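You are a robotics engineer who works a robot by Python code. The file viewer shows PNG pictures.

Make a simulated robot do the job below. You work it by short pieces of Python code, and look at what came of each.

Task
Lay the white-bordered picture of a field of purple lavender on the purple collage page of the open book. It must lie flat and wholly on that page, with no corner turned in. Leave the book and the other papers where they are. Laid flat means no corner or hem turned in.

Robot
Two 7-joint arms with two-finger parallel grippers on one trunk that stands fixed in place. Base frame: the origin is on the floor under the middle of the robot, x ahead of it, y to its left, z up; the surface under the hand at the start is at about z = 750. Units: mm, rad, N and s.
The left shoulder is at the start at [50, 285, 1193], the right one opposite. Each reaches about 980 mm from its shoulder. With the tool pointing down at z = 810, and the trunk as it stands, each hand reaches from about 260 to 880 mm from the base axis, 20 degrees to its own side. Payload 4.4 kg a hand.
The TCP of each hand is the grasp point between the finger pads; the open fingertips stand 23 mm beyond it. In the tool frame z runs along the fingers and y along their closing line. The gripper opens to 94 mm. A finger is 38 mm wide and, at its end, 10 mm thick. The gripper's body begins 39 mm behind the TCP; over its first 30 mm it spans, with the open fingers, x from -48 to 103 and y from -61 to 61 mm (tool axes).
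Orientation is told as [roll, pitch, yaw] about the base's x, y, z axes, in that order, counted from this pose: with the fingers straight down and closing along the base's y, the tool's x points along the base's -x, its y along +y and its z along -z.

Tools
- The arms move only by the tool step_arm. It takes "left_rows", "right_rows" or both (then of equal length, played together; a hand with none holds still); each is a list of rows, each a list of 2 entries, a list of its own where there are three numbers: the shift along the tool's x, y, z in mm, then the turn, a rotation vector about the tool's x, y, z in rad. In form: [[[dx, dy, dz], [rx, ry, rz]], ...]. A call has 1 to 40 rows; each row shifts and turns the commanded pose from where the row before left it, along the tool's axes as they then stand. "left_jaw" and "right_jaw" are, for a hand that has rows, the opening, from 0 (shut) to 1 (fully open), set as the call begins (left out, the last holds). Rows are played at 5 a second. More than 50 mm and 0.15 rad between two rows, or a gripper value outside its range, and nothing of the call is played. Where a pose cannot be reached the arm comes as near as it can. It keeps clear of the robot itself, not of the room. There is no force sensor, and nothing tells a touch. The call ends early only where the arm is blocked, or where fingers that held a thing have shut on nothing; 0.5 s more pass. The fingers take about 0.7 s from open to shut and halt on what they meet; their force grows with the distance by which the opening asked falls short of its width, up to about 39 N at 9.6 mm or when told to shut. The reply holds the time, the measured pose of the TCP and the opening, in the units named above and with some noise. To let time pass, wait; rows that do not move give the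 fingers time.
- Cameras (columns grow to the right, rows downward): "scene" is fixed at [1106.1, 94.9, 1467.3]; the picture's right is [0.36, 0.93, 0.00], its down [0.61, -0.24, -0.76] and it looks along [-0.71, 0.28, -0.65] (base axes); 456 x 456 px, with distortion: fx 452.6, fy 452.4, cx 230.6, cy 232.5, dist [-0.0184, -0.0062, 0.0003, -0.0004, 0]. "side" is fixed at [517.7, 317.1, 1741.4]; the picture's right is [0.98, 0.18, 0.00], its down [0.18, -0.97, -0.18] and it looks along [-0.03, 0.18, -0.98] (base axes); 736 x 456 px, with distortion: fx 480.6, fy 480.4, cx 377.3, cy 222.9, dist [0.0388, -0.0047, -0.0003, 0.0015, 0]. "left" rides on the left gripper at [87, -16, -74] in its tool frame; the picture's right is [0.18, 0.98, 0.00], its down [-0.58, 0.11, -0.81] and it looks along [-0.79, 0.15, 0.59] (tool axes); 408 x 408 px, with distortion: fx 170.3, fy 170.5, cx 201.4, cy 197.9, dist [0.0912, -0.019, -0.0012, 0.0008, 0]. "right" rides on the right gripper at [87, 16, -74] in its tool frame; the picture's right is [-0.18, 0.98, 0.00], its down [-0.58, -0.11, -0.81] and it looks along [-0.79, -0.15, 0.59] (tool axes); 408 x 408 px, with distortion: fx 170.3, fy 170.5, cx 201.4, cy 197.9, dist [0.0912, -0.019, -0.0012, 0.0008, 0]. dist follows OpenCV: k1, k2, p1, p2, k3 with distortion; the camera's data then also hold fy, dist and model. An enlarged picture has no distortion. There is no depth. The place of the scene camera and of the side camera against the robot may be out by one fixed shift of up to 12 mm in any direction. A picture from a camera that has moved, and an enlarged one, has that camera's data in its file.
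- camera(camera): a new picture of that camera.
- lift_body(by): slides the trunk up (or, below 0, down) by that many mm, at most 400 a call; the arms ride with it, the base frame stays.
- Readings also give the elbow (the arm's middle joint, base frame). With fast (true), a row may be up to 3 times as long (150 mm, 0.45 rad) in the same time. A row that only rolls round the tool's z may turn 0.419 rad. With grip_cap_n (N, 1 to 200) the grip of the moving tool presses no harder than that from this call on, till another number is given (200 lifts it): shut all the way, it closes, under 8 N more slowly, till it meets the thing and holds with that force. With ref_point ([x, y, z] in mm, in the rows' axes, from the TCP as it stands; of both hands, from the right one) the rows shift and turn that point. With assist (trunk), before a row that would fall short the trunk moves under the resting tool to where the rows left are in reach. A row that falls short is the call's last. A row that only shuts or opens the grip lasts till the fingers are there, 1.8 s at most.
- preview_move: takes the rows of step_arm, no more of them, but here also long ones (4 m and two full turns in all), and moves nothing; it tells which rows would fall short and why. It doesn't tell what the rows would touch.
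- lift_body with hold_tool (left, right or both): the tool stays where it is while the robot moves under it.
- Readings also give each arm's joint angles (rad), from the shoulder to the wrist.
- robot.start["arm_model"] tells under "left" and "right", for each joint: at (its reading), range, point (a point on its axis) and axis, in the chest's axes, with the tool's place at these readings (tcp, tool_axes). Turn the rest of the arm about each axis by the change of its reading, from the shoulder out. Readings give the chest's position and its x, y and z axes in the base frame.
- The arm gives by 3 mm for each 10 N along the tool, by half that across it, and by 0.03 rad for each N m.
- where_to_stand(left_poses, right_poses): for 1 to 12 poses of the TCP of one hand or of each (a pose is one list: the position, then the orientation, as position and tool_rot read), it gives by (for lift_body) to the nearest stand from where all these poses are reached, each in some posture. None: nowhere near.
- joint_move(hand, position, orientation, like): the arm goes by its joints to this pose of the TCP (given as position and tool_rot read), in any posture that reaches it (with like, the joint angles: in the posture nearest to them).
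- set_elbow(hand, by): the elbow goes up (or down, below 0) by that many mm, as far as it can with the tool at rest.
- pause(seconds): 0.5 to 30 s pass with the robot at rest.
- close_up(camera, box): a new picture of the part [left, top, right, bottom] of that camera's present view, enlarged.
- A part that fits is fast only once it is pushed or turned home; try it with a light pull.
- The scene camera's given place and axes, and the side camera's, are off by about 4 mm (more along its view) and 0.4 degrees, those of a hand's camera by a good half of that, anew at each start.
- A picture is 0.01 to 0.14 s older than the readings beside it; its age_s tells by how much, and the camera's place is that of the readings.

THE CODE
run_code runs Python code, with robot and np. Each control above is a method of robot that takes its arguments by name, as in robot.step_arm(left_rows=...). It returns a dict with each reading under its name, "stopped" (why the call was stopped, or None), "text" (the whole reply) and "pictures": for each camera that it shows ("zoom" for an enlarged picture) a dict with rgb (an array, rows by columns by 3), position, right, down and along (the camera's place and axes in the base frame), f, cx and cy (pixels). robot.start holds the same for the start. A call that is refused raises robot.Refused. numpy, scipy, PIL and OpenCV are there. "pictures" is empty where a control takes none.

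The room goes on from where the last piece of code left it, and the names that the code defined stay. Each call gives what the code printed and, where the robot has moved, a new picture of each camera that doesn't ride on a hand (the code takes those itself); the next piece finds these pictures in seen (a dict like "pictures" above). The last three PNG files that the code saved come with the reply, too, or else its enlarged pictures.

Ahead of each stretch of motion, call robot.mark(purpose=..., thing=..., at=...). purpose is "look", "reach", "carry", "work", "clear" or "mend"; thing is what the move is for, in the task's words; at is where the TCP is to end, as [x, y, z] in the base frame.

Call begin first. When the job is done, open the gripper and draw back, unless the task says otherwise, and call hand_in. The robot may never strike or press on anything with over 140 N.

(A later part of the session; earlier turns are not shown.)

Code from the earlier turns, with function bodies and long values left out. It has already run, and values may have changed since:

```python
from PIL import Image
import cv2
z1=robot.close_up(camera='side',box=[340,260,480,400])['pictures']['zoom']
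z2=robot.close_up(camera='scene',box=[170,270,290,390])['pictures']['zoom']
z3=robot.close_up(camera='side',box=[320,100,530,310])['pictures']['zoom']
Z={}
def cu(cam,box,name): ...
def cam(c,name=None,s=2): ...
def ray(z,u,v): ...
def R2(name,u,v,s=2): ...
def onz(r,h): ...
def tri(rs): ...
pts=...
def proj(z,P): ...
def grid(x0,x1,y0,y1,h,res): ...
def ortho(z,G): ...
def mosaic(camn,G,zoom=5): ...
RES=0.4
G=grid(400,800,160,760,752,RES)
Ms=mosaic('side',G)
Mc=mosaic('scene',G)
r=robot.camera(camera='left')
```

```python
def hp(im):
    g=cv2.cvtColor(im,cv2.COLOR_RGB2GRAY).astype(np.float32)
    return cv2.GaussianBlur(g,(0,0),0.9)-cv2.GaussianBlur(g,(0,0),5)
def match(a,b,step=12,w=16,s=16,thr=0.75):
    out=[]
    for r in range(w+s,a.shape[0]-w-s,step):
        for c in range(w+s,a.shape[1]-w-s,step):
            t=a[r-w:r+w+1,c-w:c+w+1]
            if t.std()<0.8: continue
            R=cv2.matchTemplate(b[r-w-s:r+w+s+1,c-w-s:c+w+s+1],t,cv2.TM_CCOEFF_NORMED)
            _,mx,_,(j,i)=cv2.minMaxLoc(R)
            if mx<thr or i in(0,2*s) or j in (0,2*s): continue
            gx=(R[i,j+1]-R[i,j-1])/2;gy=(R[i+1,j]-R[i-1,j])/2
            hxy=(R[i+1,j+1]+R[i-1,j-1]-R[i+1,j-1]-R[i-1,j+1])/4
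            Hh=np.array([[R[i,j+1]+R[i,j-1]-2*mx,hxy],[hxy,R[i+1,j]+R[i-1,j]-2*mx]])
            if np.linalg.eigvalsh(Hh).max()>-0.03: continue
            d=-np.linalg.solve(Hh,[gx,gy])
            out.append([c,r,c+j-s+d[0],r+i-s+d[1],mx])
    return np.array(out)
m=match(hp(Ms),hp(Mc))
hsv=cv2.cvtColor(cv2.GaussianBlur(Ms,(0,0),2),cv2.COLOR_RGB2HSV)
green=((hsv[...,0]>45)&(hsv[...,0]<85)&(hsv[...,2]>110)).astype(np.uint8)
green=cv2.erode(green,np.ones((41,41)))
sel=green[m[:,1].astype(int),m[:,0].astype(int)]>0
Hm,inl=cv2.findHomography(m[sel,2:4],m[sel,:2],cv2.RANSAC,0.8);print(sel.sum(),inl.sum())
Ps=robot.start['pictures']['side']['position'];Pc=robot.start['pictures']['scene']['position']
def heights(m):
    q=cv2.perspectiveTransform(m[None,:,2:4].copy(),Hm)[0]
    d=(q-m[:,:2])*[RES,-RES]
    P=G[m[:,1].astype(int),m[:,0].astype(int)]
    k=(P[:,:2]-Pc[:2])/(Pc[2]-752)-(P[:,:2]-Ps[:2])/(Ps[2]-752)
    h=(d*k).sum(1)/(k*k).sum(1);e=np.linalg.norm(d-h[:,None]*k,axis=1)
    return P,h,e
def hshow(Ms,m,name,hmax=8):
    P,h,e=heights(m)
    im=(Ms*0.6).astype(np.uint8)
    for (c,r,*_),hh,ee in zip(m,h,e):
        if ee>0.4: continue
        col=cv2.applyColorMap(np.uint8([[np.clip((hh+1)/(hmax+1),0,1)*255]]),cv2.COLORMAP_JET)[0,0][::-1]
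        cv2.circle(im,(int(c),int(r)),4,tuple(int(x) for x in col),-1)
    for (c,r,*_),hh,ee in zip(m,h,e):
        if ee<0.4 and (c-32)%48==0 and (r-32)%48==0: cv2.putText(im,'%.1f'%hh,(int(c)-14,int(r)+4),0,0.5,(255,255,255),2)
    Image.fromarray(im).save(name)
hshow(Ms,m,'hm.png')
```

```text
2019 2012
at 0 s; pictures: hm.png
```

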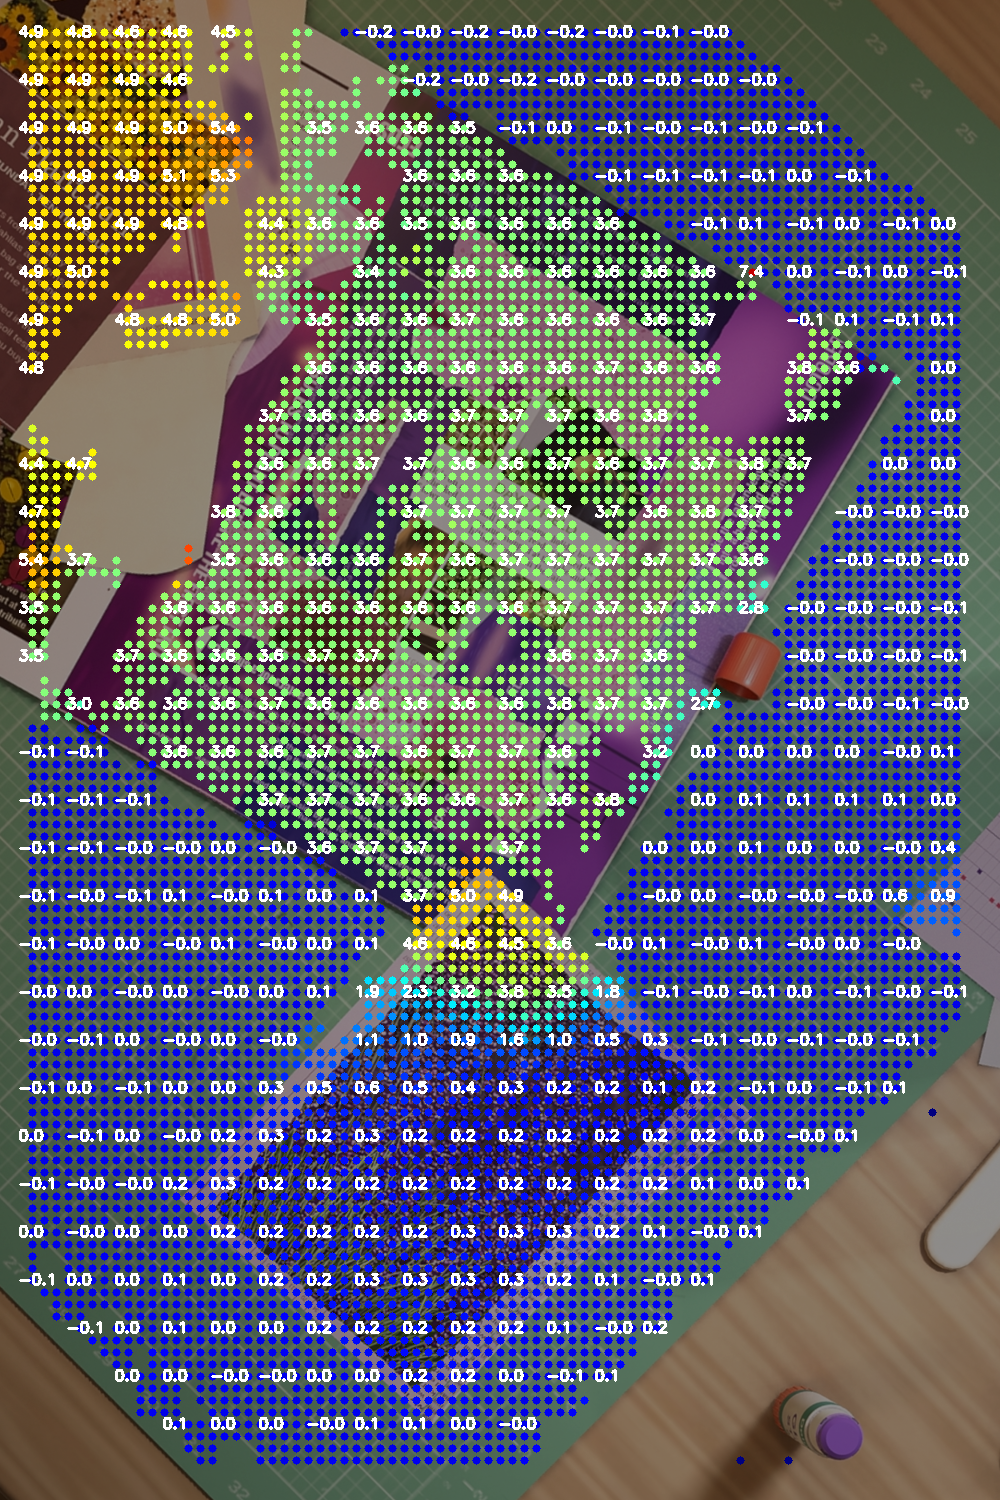

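```python
from scipy.spatial.transform import Rotation as Rot
from scipy.optimize import least_squares
Ml=mosaic('left',G,zoom=4);Mr=mosaic('right',G,zoom=5)
Image.fromarray(np.hstack([Ml,Mr])).save('m.png')
# grid pitch
g=hp(Ms)*green
F=np.abs(np.fft.fftshift(np.fft.fft2(g,(4096,4096))))
from scipy.ndimage import maximum_filter
pk=np.argwhere((F==maximum_filter(F,21))&(F>F.max()*0.3))
for p in pk:
    k=(p-2048)/4096/RES
    if k[0]>0: print(round(1/np.linalg.norm(k),3),round(np.degrees(np.arctan2(-k[0],k[1])),2),round(F[tuple(p)]/F.max(),2))
```

```text
Traceback (most recent call last):
  File "code9", line 4, in <module>
    Ml=mosaic('left',G,zoom=4);Mr=mosaic('right',G,zoom=5)
                                  ~~~~~~^^^^^^^^^^^^^^^^^^
  File "code7", line 27, in mosaic
    for u in np.arange(lo[0],hi[0],w*0.85):
             ~~~~~~~~~^^^^^^^^^^^^^^^^^^^^
numpy._core._exceptions._ArrayMemoryError: Unable to allocate 56.0 GiB for an array with shape (7511724367,) and data type float64
at 0 s; pictures: 062_zoom.png, 063_zoom.png, 064_zoom.png
```

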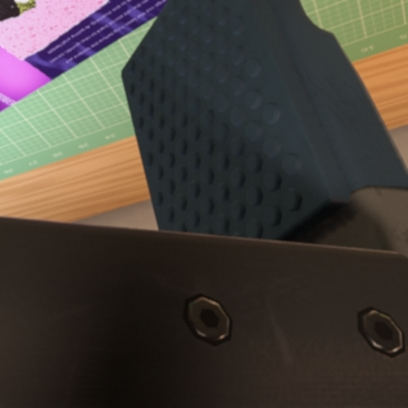

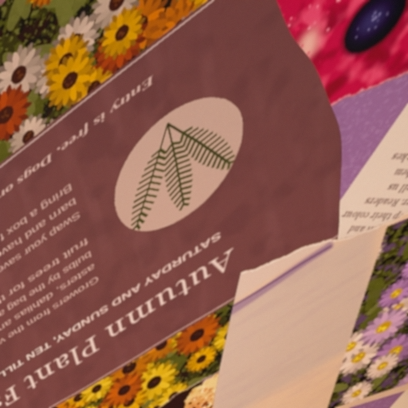

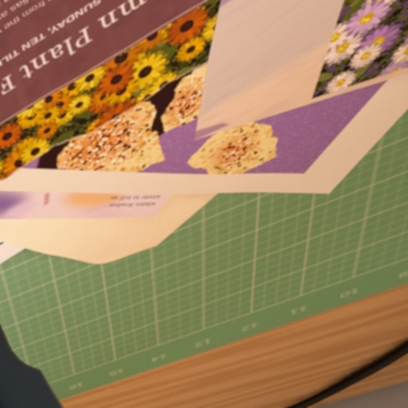

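```python
def ortho(z,G):
    uv=proj(z,G)
    w=(G-z['position'])@z['along']
    uv[w<5]=-100
    uv=np.clip(uv,-100,2000).astype(np.float32)
    im=cv2.remap(z['rgb'],uv[...,0],uv[...,1],cv2.INTER_CUBIC)
    H,W=z['rgb'].shape[:2]
    m=np.clip(np.minimum(np.minimum(uv[...,0]-1,W-2-uv[...,0]),np.minimum(uv[...,1]-1,H-2-uv[...,1])),0,20)
    return im,m
def tiles(camn,G,zoom=5):
    z0=robot.camera(camera=camn)['pictures'][camn]
    H,W=z0['rgb'].shape[:2]
    P=G[::10,::10].reshape(-1,3);D=P-z0['position']
    P=P[(D@z0['along'])/np.linalg.norm(D,axis=1)>0.53]
    uv=proj(z0,P);uv=uv[(uv[:,0]>0)&(uv[:,0]<W)&(uv[:,1]>0)&(uv[:,1]<H)]
    w,h=W/zoom,H/zoom;out=[]
    lo=uv.min(0)-3;hi=uv.max(0)+3
    for u in np.arange(lo[0],hi[0],w*0.85):
        for v in np.arange(lo[1],hi[1],h*0.85):
            u_=int(np.clip(u,0,W-w));v_=int(np.clip(v,0,H-h))
            if not ((uv[:,0]>u_)&(uv[:,0]<u_+w)&(uv[:,1]>v_)&(uv[:,1]<v_+h)).any(): continue
            out.append(robot.close_up(camera=camn,box=[u_,v_,int(u_+w),int(v_+h)])['pictures']['zoom'])
    return out
def blend(ts,G,pose=None):
    acc=np.zeros(G.shape);ws=np.zeros(G.shape[:2])
    for z in ts:
        if pose: z={**z,**pose}
        im,m=ortho(z,G);acc+=im*m[...,None];ws+=m
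    return (acc/np.maximum(ws,1e-6)[...,None]).astype(np.uint8)
T0={c:tiles(c,G,zm) for c,zm in [('side',5),('scene',5),('left',4),('right',5)]}
M0={c:blend(T0[c],G) for c in T0}
Image.fromarray(np.hstack([M0['left'],M0['right']])).save('m.png')
g=hp(Ms)*green
F=np.abs(np.fft.fftshift(np.fft.fft2(g,(4096,4096))))
from scipy.ndimage import maximum_filter
pk=np.argwhere((F==maximum_filter(F,21))&(F>F.max()*0.3))
for p in pk:
    k=(p-2048)/4096/RES
    if k[0]>0: print(round(1/np.linalg.norm(k),3),round(np.degrees(np.arctan2(-k[0],k[1])),2),round(F[tuple(p)]/F.max(),2))
for c in ['left','right']:
    print(c,np.array([t['position'] for t in T0[c]]).std(0),T0[c][0]['position'])
```

```text
8.456 -45.0 0.31
6.366 -45.0 0.98
6.348 -134.84 1.0
5.104 -45.0 0.34
5.081 -135.0 0.36
4.236 -134.9 0.36
4.228 -45.0 0.32
3.632 -135.0 0.31
3.178 -134.92 0.83
3.174 -45.0 0.67
2.118 -135.0 0.45
left [0. 0. 0.] [ 300.7  457.2 1110.1]
right [0. 0. 0.] [ 541.4   46.3 1127.5]
at 0 s; pictures: m.png
```

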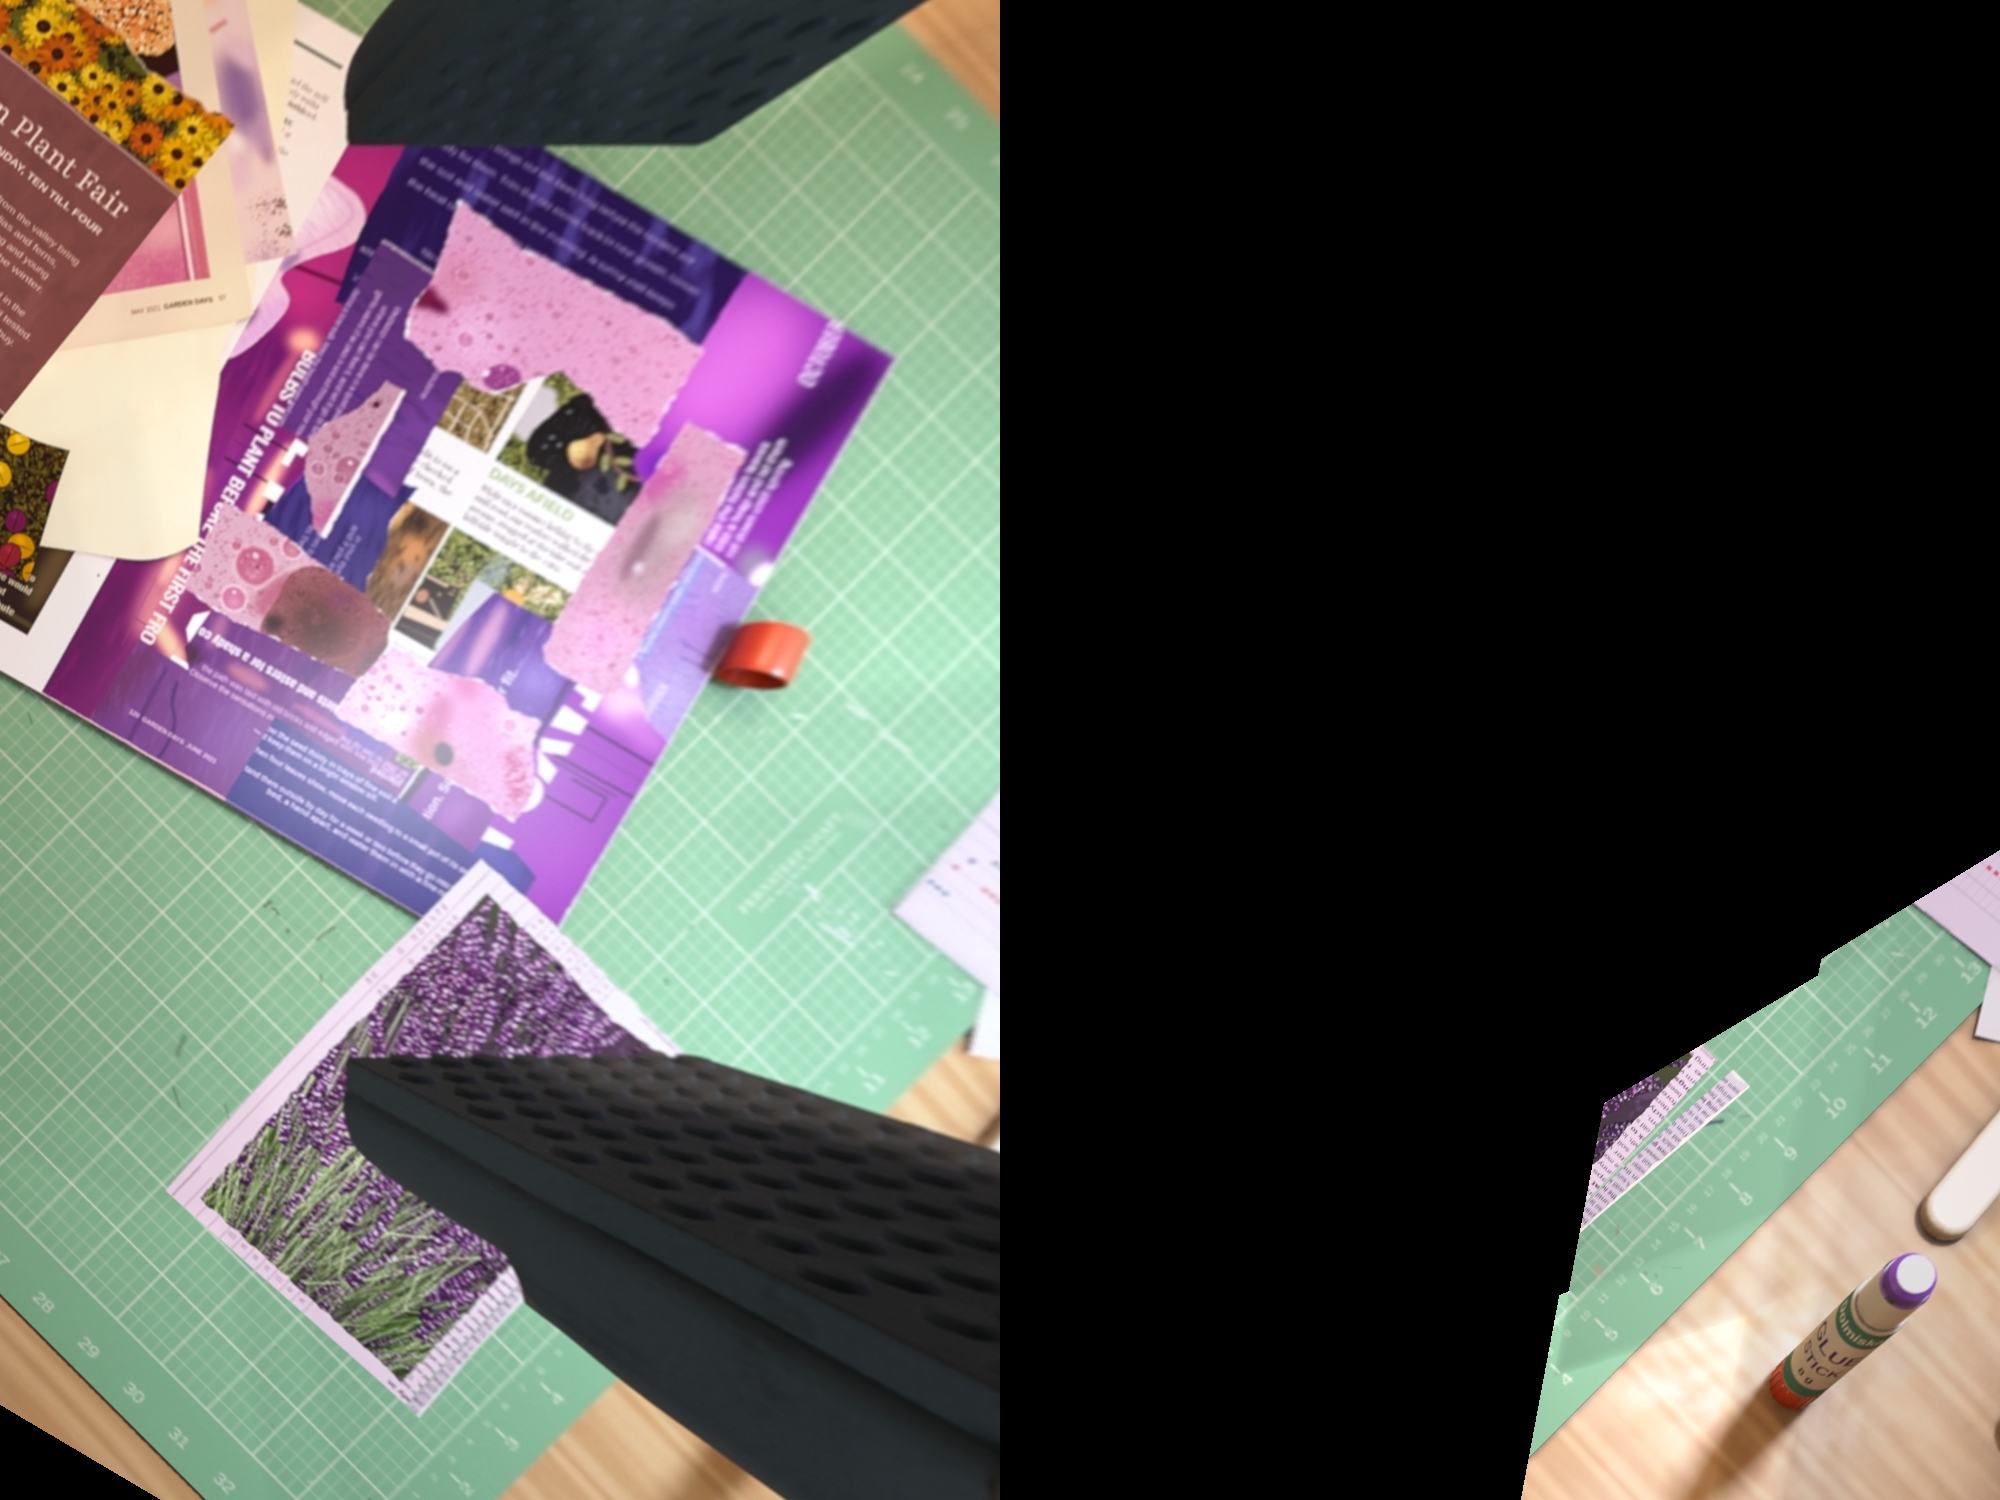

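```python
HM=752.0
ea=np.array([1,1])/2**.5;eb=np.array([-1,1])/2**.5
def cross_t(w=22):
    y,x=np.mgrid[-w:w+1,-w:w+1]*RES
    a=(x+y)/2**.5;b=(x-y)/2**.5
    return np.maximum(np.exp(-a*a/0.5),np.exp(-b*b/0.5)).astype(np.float32)
def crosses(M,G,thr=0.6):
    t=cross_t();w=t.shape[0]//2
    R=cv2.matchTemplate(hp(M),t,cv2.TM_CCOEFF_NORMED)
    hsv=cv2.cvtColor(cv2.GaussianBlur(M,(0,0),2),cv2.COLOR_RGB2HSV)
    gr=cv2.erode(((hsv[...,0]>40)&(hsv[...,0]<88)&(hsv[...,2]>90)).astype(np.uint8),np.ones((49,49)))
    out=[]
    for i,j in np.argwhere((R==maximum_filter(R,41))&(R>thr)):
        if not gr[i+w,j+w] or min(i,j)<1 or i>=R.shape[0]-1 or j>=R.shape[1]-1: continue
        dx=(R[i,j-1]-R[i,j+1])/(2*(R[i,j-1]+R[i,j+1]-2*R[i,j]));dy=(R[i-1,j]-R[i+1,j])/(2*(R[i-1,j]+R[i+1,j]-2*R[i,j]))
        out.append(G[i+w,j+w]+[dx*RES,-dy*RES,0])
    return np.array(out)
def getpose(z): return {k:np.array(z[k],float) for k in ['position','right','down','along']}
def Rm(p): return np.stack([p['right'],p['down'],p['along']],1)
def mk(pos,R): return dict(position=pos,right=R[:,0],down=R[:,1],along=R[:,2])
def pnp(p0,Pobs,Ptrue,verbose=True):
    d=(Pobs-p0['position'])@Rm(p0);R0=Rot.from_matrix(Rm(p0)).as_matrix()
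    def f(x):
        R=Rot.from_rotvec(x[3:]/300).as_matrix()@R0;c=p0['position']+x[:3];D=d@R.T
        return ((c+D*((Ptrue[:,2]-c[2])/D[:,2])[:,None])-Ptrue)[:,:2].ravel()
    s=least_squares(f,np.zeros(6),loss='soft_l1',f_scale=0.1)
    s=least_squares(f,s.x,loss='cauchy',f_scale=0.1)
    if verbose: print('  n',len(d),'med res %.3f'%np.median(np.abs(s.fun)),'dpos',s.x[:3],'drot deg',np.degrees(s.x[3:]/300))
    return mk(p0['position']+s.x[:3],Rot.from_rotvec(s.x[3:]/300).as_matrix()@R0)
X=crosses(M0['side'],G);O=X[np.argmin(np.linalg.norm(X[:,:2]-[650,400],axis=1)),:2];print(O)
def snap(X,off=(0,0)):
    q=X[:,:2]-off-O;a=np.round(q@ea/25.4);b=np.round(q@eb/25.4)
    return np.c_[O+25.4*(a[:,None]*ea+b[:,None]*eb),np.full(len(X),HM)]
PM={}
for c,off in [('side',(0,0)),('scene',(0,0)),('left',(-3,4)),('right',(-1,11))]:
    X=crosses(M0[c],G);print(c)
    PM[c]=pnp(getpose(T0[c][0]),X,snap(X,np.array(off)))
```

```text
[658.85 399.63]
side
  n 209 med res 8.747 dpos [11.91  1.1   0.03] drot deg [-0.06  0.18 -0.02]
scene
  n 257 med res 4.909 dpos [  0.86  -0.17 -29.33] drot deg [0.82 0.79 0.24]
left
  n 223 med res 5.130 dpos [-7.4  -8.89 -1.98] drot deg [ 0.59 -0.71  0.19]
right
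  n 10 med res 2.089 dpos [ 481.77 -123.87   79.23] drot deg [ 3.62 46.14 16.58]
at 0 s; pictures: none, as the robot has not moved
```

```python
def crosses(M,G,thr=0.55):
    w=22;t=cross_t(w);g=hp(M)
    R=cv2.matchTemplate(g,t,cv2.TM_CCOEFF_NORMED)
    y,x=np.mgrid[-w:w+1,-w:w+1]*RES
    Q=[]
    for a in [(x+y)/2**.5,(x-y)/2**.5]:
        k=np.exp(-a*a/0.5);k/=k.sum();k2=np.exp(-(abs(a)-6.35)**2/0.5);k2/=k2.sum()
        Q.append(cv2.matchTemplate(g,(k-1.3*k2).astype(np.float32),cv2.TM_CCORR))
    Q=np.minimum(*Q)
    hsv=cv2.cvtColor(cv2.GaussianBlur(M,(0,0),2),cv2.COLOR_RGB2HSV)
    gr=cv2.erode(((hsv[...,0]>40)&(hsv[...,0]<88)&(hsv[...,2]>90)).astype(np.uint8),np.ones((49,49)))
    out=[]
    for i,j in np.argwhere((R==maximum_filter(R,9))&(R>thr)&(Q>0.8)):
        if not gr[i+w,j+w] or min(i,j)<1 or i>=R.shape[0]-1 or j>=R.shape[1]-1: continue
        dx=(R[i,j-1]-R[i,j+1])/(2*(R[i,j-1]+R[i,j+1]-2*R[i,j]));dy=(R[i-1,j]-R[i+1,j])/(2*(R[i-1,j]+R[i+1,j]-2*R[i,j]))
        out.append(G[i+w,j+w]+[dx*RES,-dy*RES,0])
    return np.array(out)
X=crosses(M0['side'],G);O=X[np.argmin(np.linalg.norm(X[:,:2]-[650,400],axis=1)),:2];print(O)
for c,off in [('side',(0,0)),('scene',(0,0)),('left',(-3,4))]:
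    X=crosses(M0[c],G);print(c)
    PM[c]=pnp(getpose(T0[c][0]),X,snap(X,np.array(off)))
print(crosses(M0['right'],G))
```

```text
[650.01 390.81]
side
  n 79 med res 0.071 dpos [ 4.09 -0.16  0.05] drot deg [ 0.02  0.24 -0.02]
scene
  n 95 med res 0.064 dpos [ 6.17 -3.82  2.06] drot deg [0.34 0.2  0.27]
left
  n 91 med res 0.065 dpos [ 6.81 -4.92 -2.39] drot deg [-0.01 -0.    0.05]
[[756.47 366.58 752.  ]
 [738.49 348.52 752.  ]
 [729.32 339.24 752.  ]
 [720.56 330.45 752.  ]
 [684.65 294.33 752.  ]
 [666.63 276.22 752.  ]]
at 0 s; pictures: none, as the robot has not moved
```

```python
def Pm(name,c,u,v,h,s=2): return onz(ray({**Z[name],**PM[c]},(u+.5)/s-.5,(v+.5)/s-.5),HM+h)
A=Pm('b','side',516,91,5.2);B=Pm('b','side',981,713,.2);C=Pm('f','side',381,775,.2);D=Pm('g','side',205,617,.2)
S0=Pm('d','scene',97,157,3.65);S1=Pm('d','scene',765,222,3.65);Pf=Pm('z2','side',563,205,3.65,1)
l1=[Pm('b','side',124,0,3.65),Pm('b','side',358,198,3.65)];l2=[Pm('b','side',918,0,3.65),Pm('b','side',672,288,3.65)]
t=np.linalg.lstsq(np.stack([l1[1]-l1[0],l2[0]-l2[1]],1),l2[0]-l1[0],rcond=None)[0];K=l1[0]+t[0]*(l1[1]-l1[0])
print(A,B,C,D);print(S0,K,Pf,S1,l1[1],l2[1])
sheet=np.array([A,B,C,D])[:,:2];page=np.array([S0,K,Pf,S1])[:,:2]
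e1=(B-A)[:2]/np.linalg.norm((B-A)[:2]);e2=(D-A)[:2]/np.linalg.norm((D-A)[:2])
print(np.degrees(np.arctan2(e1[1],e1[0])),np.degrees(np.arctan2(*(K-S0)[1::-1])),[( (p-A)[:2]@e1,(p-A)[:2]@e2) for p in (l1[1],K,l2[1])])
F0=A[:2]+24*e1+16*e2
def rot2(a): return np.array([[np.cos(a),-np.sin(a)],[np.sin(a),np.cos(a)]])
from scipy.optimize import minimize_scalar
q=np.array([A[:2]+a*(B-A)[:2]+b*(D-A)[:2] for a in np.linspace(.05,.95,10) for b in np.linspace(.04,.96,13)])-F0
def sim(path,th=0,q=q):
    ths=[th]
    for p0,p1 in zip(path[:-1],path[1:]):
        r=q@rot2(th).T;v=p1-p0
        w=minimize_scalar(lambda w:np.linalg.norm(v+w*np.c_[-r[:,1],r[:,0]],axis=1).sum(),bounds=(-.2,.2),method='bounded').x
        th+=w;ths.append(th)
    return np.array(ths)
def bez(P,n):
    t=np.linspace(0,1,n)[:,None];P=np.array(P,float)
    return (1-t)**3*P[0]+3*t*(1-t)**2*P[1]+3*t*t*(1-t)*P[2]+t**3*P[3]
path=bez([F0,F0+[-20,75],[578,545],[589,621]],61);ths=sim(path)
print(np.degrees(ths[::6]))
Mm=blend(T0['side'],G,PM['side'])
def px(p): p=np.array(p);return np.round(np.stack([(p[...,0]-400)/RES,(760-p[...,1])/RES],-1)).astype(np.int32)
im=Mm.copy()
for i in range(0,61,10):
    cv2.polylines(im,[px((sheet-F0)@rot2(ths[i]).T+path[i])],True,(255,255,0) if i<60 else (0,255,255),2)
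cv2.polylines(im,[px(path)],False,(255,0,0),2);cv2.polylines(im,[px(page)],True,(0,0,0),1)
cv2.polylines(im,[px([F0+a*e1+b*e2 for a,b in[(-19,-10),(19,-10),(19,10),(-19,10)]])],True,(255,0,0),2)
Image.fromarray(im).save('plan.png')
cu('scene',[240,90,316,166],'fing');cu('scene',[20,200,130,310],'fing2');
```

```text
[593.61 412.69 757.2 ] [688.02 324.52 752.2 ] [568.24 194.63 752.2 ] [471.98 280.46 752.2 ]
[421.53 478.45 755.65] [613.53 365.17 755.65] [757.84 609.18 755.65] [559.91 728.   755.65] [570.3  390.02 755.65] [625.27 384.75 755.65]
-43.045245096968166 -30.540489303763646 [(np.float64(-1.5625058360936954), np.float64(32.47430491659207)), (np.float64(46.99546232609394), np.float64(21.492058929088902)), (np.float64(42.20912976988606), np.float64(-0.862526348922924))]
[ 0.    5.02  8.73 11.3  12.94 13.82 14.09 13.89 13.32 12.46 11.37]
fing (456, 456, 3) 2699.1 -55.7 852.7
fing2 (456, 456, 3) 1861.9 870.0 134.9
at 0 s; pictures: plan.png, fing.png, fing2.png
```

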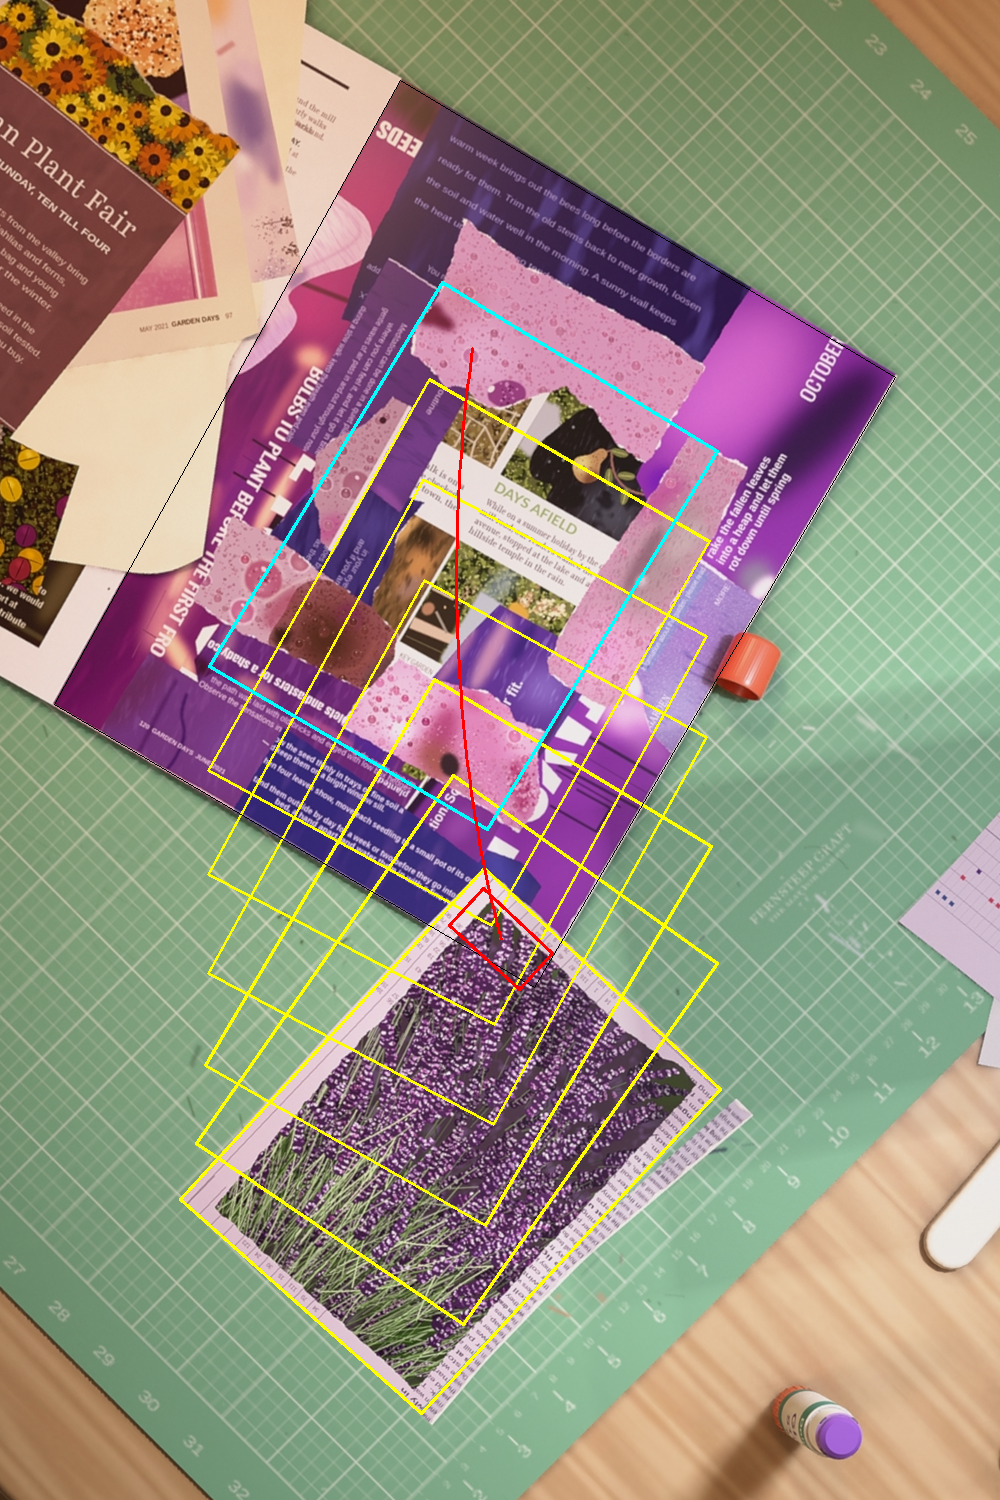

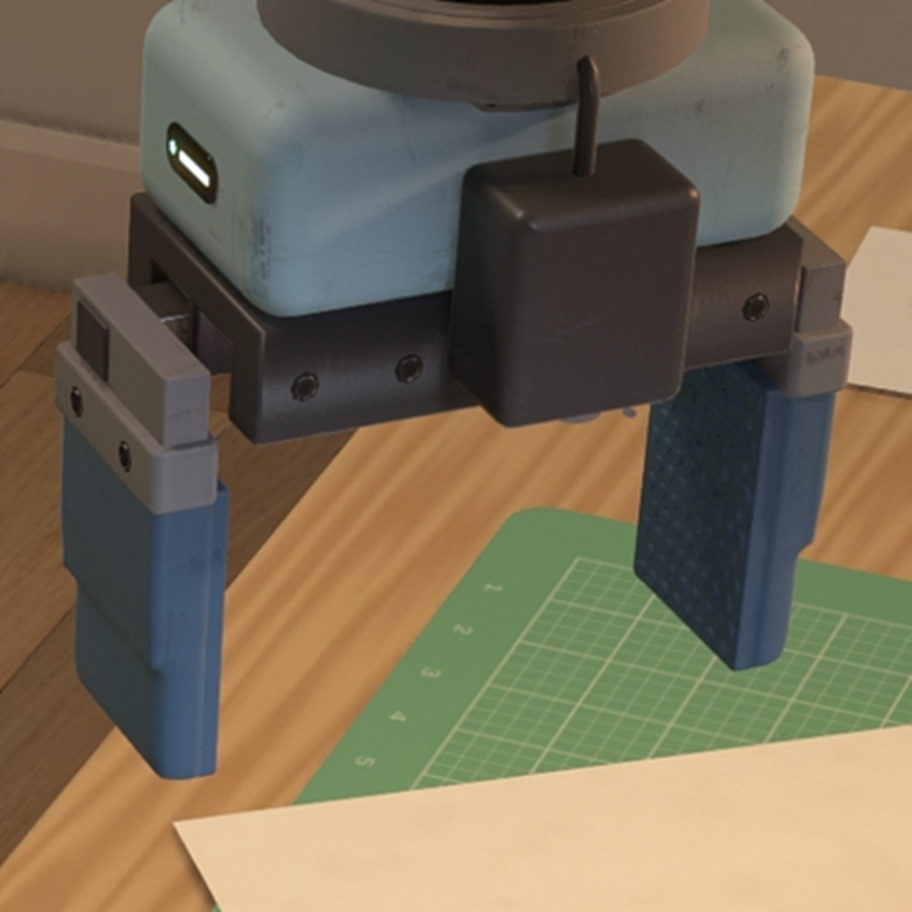

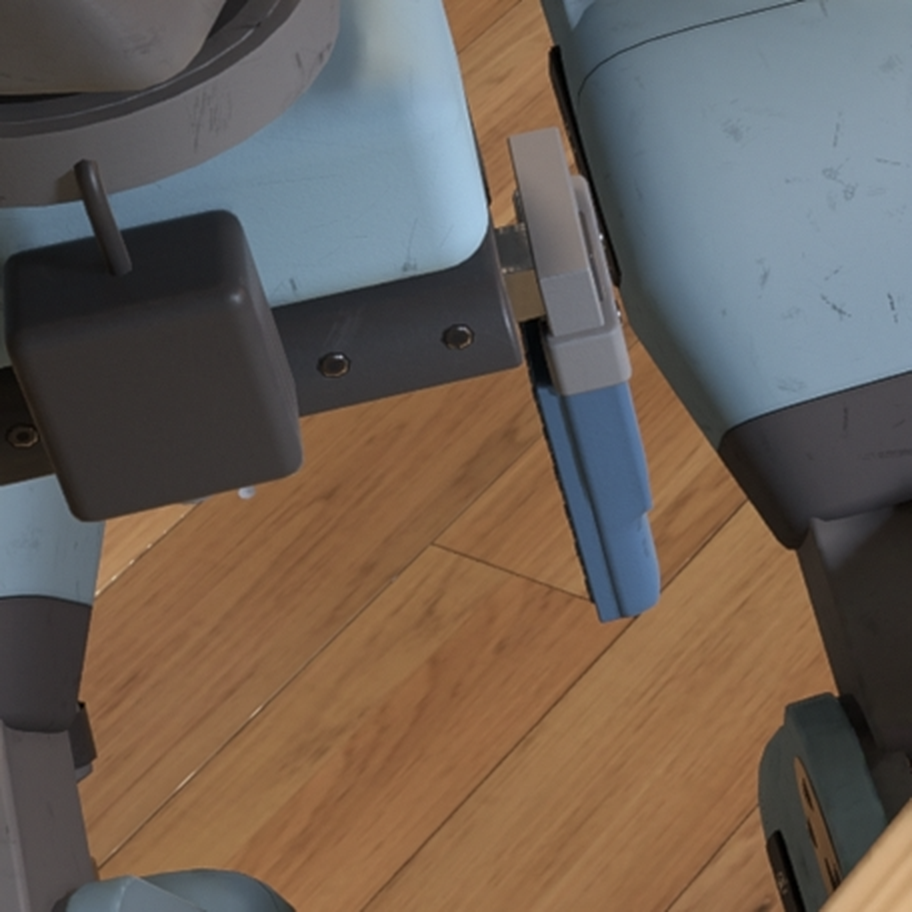

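```python
R0=np.diag([-1.,1,-1])
def RT(yaw,roll=0,pitch=0): return Rot.from_euler('xyz',[roll,pitch,yaw]).as_matrix()@R0
cmd=[np.array([387.2,474.4,1036.3]),RT(0)]
def rows_for(poses,start=None):
    p,R=start or cmd;rows=[]
    for p1,R1 in poses:
        rows.append([(R.T@(np.array(p1)-p)).tolist(),Rot.from_matrix(R.T@R1).as_rotvec().tolist()]);p,R=np.array(p1,float),R1
    return rows
LOG=[]
def go(poses,**kw):
    r=robot.step_arm(left_rows=rows_for(poses),**kw)
    cmd[0],cmd[1]=np.array(poses[-1][0],float),poses[-1][1]
    print('cmd',cmd[0],'meas',r['left_position'],list(map(float,r['left_tool_rot'])),r['left_width'],'stopped',r['stopped'],'t',r['t'],'chest',r['chest position'])
    LOG.append((cmd[0].copy(),cmd[1].copy(),r));return r
OFF=np.array([-6.5,4.5,2.0])  # base = mat + OFF
Y0=np.radians(-43.0)
path=bez([F0,F0+[-24,70],[562,545],[581,620]],61);ths=sim(path);print(np.degrees(ths[::6]))
Bp=np.array([(sheet[1]-F0)@rot2(t).T+p for t,p in zip(ths,path)]);print('cap clearance',np.linalg.norm(Bp-[686,489],axis=1).min())
hover=np.r_[F0,HM+5+23+18]+OFF
s=np.linspace(0,1,14)[1:];s=3*s**2-2*s**3
P=[cmd[0],cmd[0]+[80,-33,-50],hover+[-10,4,90],hover]
appr=[((1-t)**3*P[0]+3*t*(1-t)**2*P[1]+3*t*t*(1-t)*P[2]+t**3*P[3],RT(Y0*t)) for t in s]
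drag=[(np.r_[p,HM+27]+OFF,RT(Y0+t)) for p,t in zip(path[::5],ths[::5])]
print([round(np.linalg.norm(r[0])) for r in rows_for(appr)])
print(robot.preview_move(left_rows=rows_for(appr+drag))['text'])
# fingertips, open, in the hand camera
cu('left',[85,110,165,190],'fo1');cu('left',[240,130,320,210],'fo2');
```

```text
[ 0.    5.54  9.9  13.11 15.25 16.44 16.79 16.4  15.36 13.73 11.53]
cap clearance 11.818659028187213
[5, 15, 24, 31, 38, 41, 42, 39, 34, 28, 21, 13, 5]
every row is in reach
fo1 (408, 408, 3) 890.9 591.0 447.3
fo2 (408, 408, 3) 884.1 -190.9 345.2
at 0 s; pictures: scene, side, fo1.png, fo2.png
```

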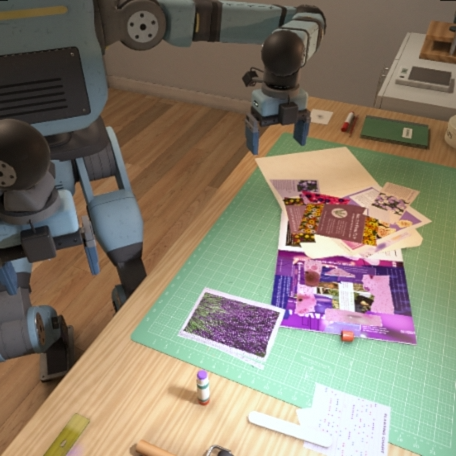

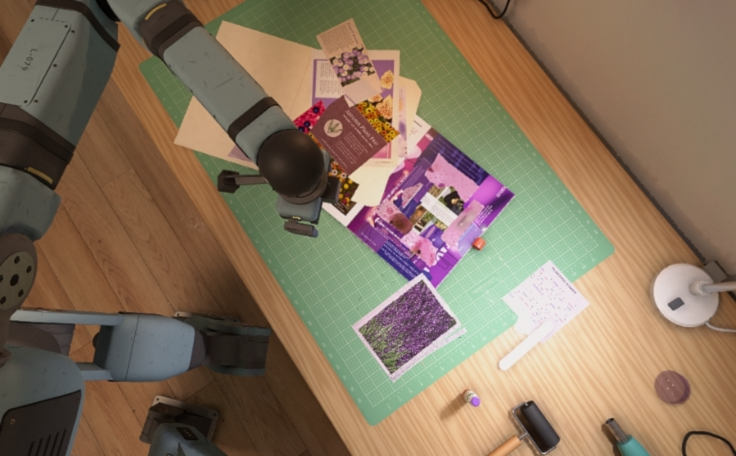

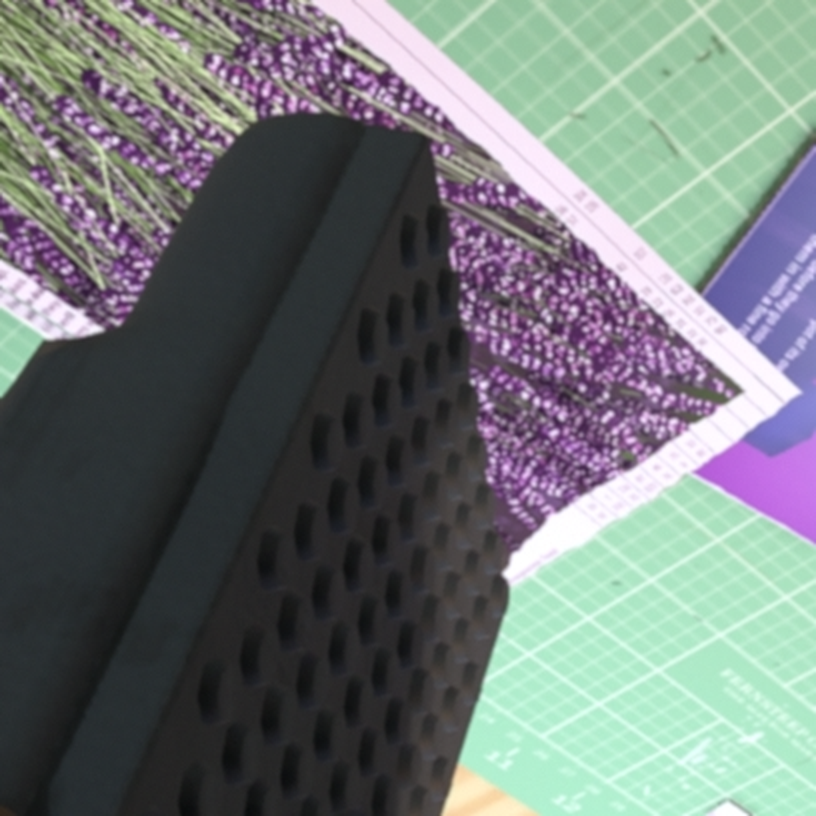

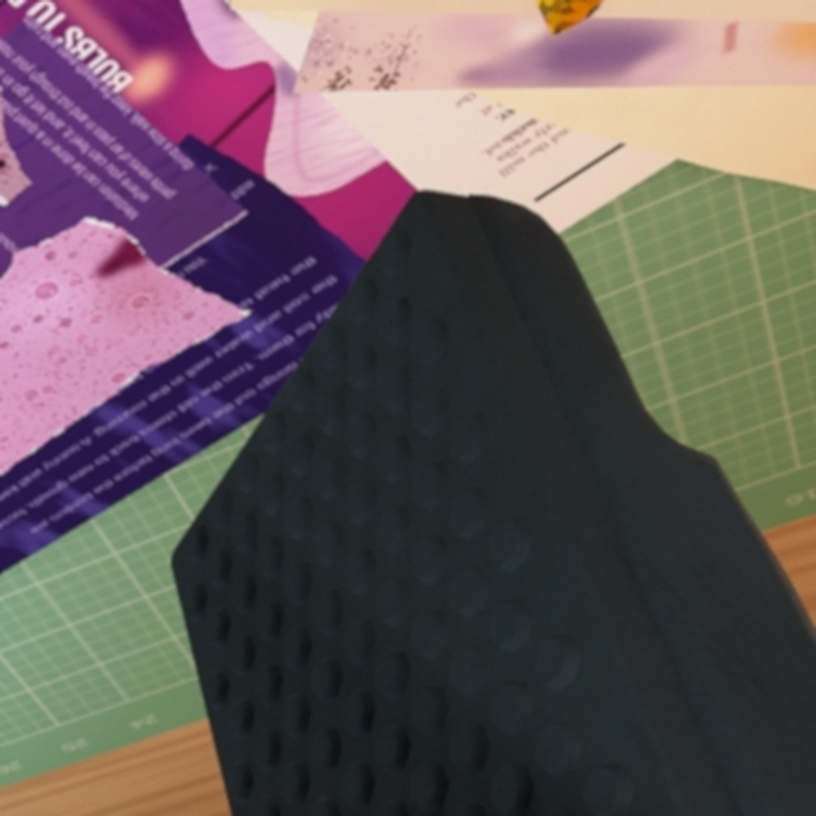

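```python
robot.mark(purpose='reach',thing='white-bordered lavender picture',at=(hover-[0,0,19]).tolist())
r=go(appr,left_jaw=0.0);print(r['text'])
cam('left','l1');cu('scene',[235,265,311,341],'s1');
```

```text
cmd [593.82 389.03 800.  ] meas [593.0, 387.7, 797.6] [0.004, 0.0, -0.751] 0.0 stopped None t 3.5 chest [-0.4, -0.2, 1192.0]
t: 3.5
left_position: [593.0, 387.7, 797.6]
left_tool_rot: [0.004, 0.0, -0.751]
left_width: 0.0
left_joint angles: [0.648, 0.813, -0.798, 1.606, 0.988, -1.595, -0.206]
left_elbow: [243.3, 581.3, 960.4]
right_position: [628.3, 29.4, 1054.7]
right_tool_rot: [0.001, -0.001, 0.0]
right_width: 93.8
right_joint angles: [1.552, 0.168, -1.482, 1.377, -1.606, 1.651, -1.936]
right_elbow: [467.1, -335.3, 1185.8]
left joints allow a turn about the tool's z of: [2.793, -4.189]
trunk travel left (down, up): [-272.0, 291.0]
chest position: [-0.4, -0.2, 1192.0]
chest axes: [[1.0, -0.0001, 0.0002], [0.0001, 1.0, 0.0], [-0.0002, 0.0, 1.0]]
s1 (456, 456, 3) 2707.8 -26.1 -194.4
at 3 s; pictures: scene, side, l1.png, s1.png
```

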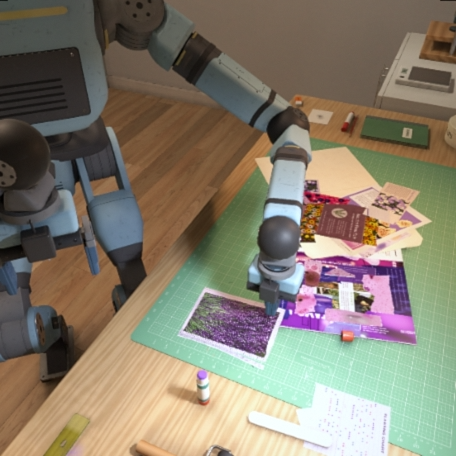

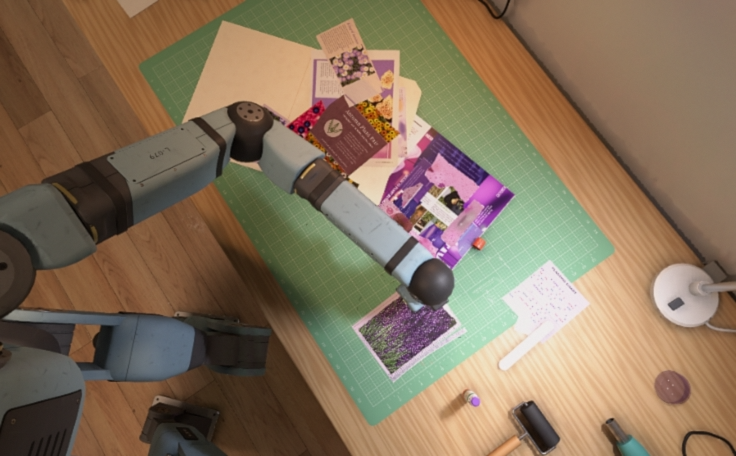

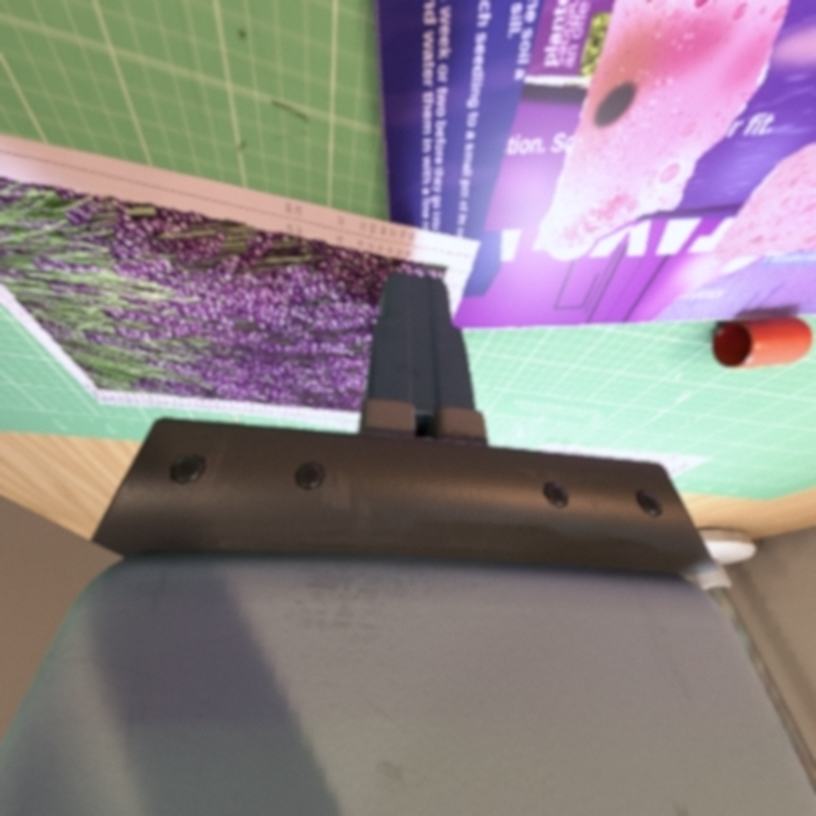

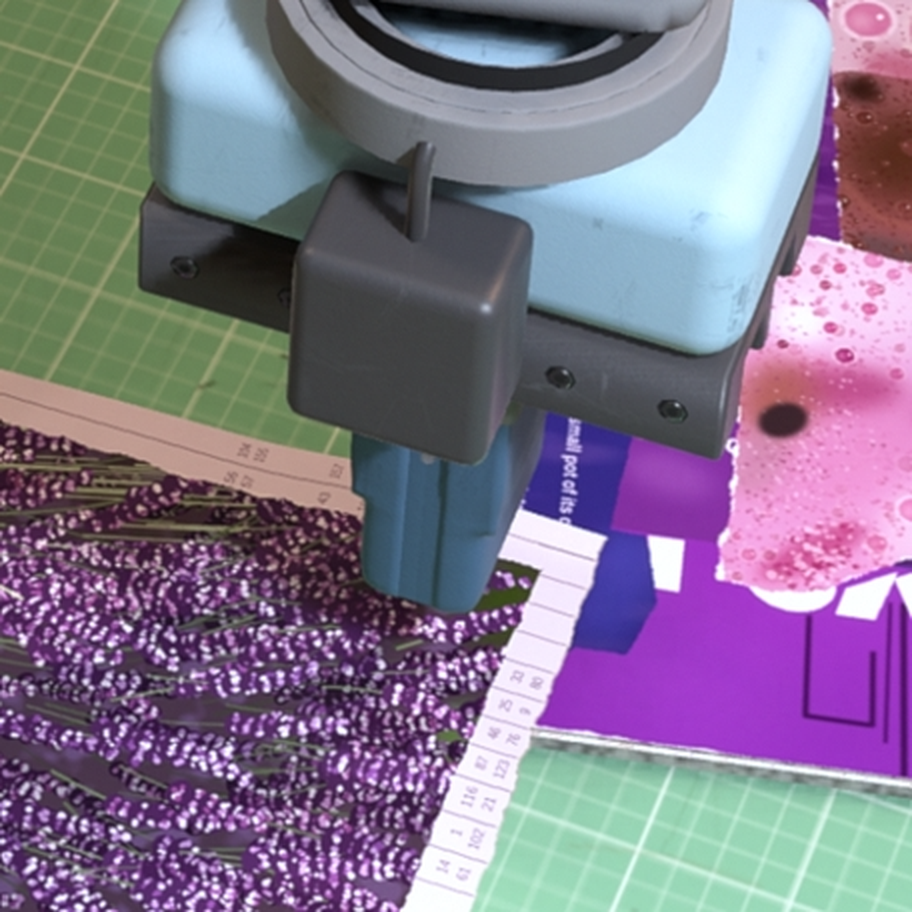

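```python
GP=G.copy();GP[...,2]=HM+3.65
REFm=blend(T0['scene'],G,PM['scene']);REFp=blend(T0['side'],GP,PM['side'])
REFm=Mm
pmask=np.zeros(G.shape[:2],np.uint8);cv2.fillPoly(pmask,[px(page)],1);cv2.fillPoly(pmask,[px(sheet)],0)
cv2.fillPoly(pmask,[np.array([[100,590],[230,580],[320,260],[320,100],[0,300]])],0);pmask=cv2.erode(pmask,np.ones((37,37)))
def handpose(r,usepage=True,show=None,ts=None):
    ts=ts or [robot.close_up(camera='left',box=[u,v,u+110,v+110])['pictures']['zoom'] for u in (0,100,200,298) for v in (0,100)]
    pn=getpose(ts[0]);p=dict(pn);p['position']=p['position']-OFF
    for it,s in enumerate([7,4,3]):
        Po=[];Pt=[];lab=[]
        for li,(GG,REF,mask) in enumerate([(G,REFm,green)]+([(GP,REFp,pmask)] if usepage else [])):
            M=blend(ts,GG,p);mm=match(hp(M),hp(REF),step=16,w=16,s=s,thr=0.75)
            if not len(mm): continue
            a=GG[mm[:,1].astype(int),mm[:,0].astype(int)];b=a+np.c_[(mm[:,2]-mm[:,0])*RES,-(mm[:,3]-mm[:,1])*RES,0*mm[:,0]]
            k=(mask[mm[:,3].astype(int),mm[:,2].astype(int)]>0)&(np.linalg.norm(a-p['position'],axis=1)<260)
            Po.append(a[k]);Pt.append(b[k]);lab+=[li]*k.sum()
        Po=np.vstack(Po);Pt=np.vstack(Pt);lab=np.array(lab)
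        p=pnp(p,Po,Pt,it==2)
    for li in (0,1):
        if (lab==li).any(): print('  ',['mat','page'][li],(lab==li).sum(),np.median((Po-Pt)[lab==li],0))
    print('  cam in mat frame',p['position'],'nominal-mat',pn['position']-p['position'],'rot',np.degrees(Rot.from_matrix(Rm(p)@Rm(pn).T).as_rotvec()))
    if show: Image.fromarray(blend(ts,GP,p)).save(show)
    return p,pn,ts
p1,pn1,ts1=handpose(r,show='o.png')
cu('left',[170,100,250,180],'fc');
```

```text
n 108 med res 0.029 dpos [-0.06  0.21 -0.01] drot deg [-0.02 -0.01 -0.05]
   mat 108 [ 0.01 -0.02  0.  ]
  cam in mat frame [519.23 429.39 869.8 ] nominal-mat [-1.93  6.11  1.  ] rot [ 0.04 -0.03 -0.11]
fc (408, 408, 3) 874.7 160.6 493.5
at 3 s; pictures: o.png, fc.png
```

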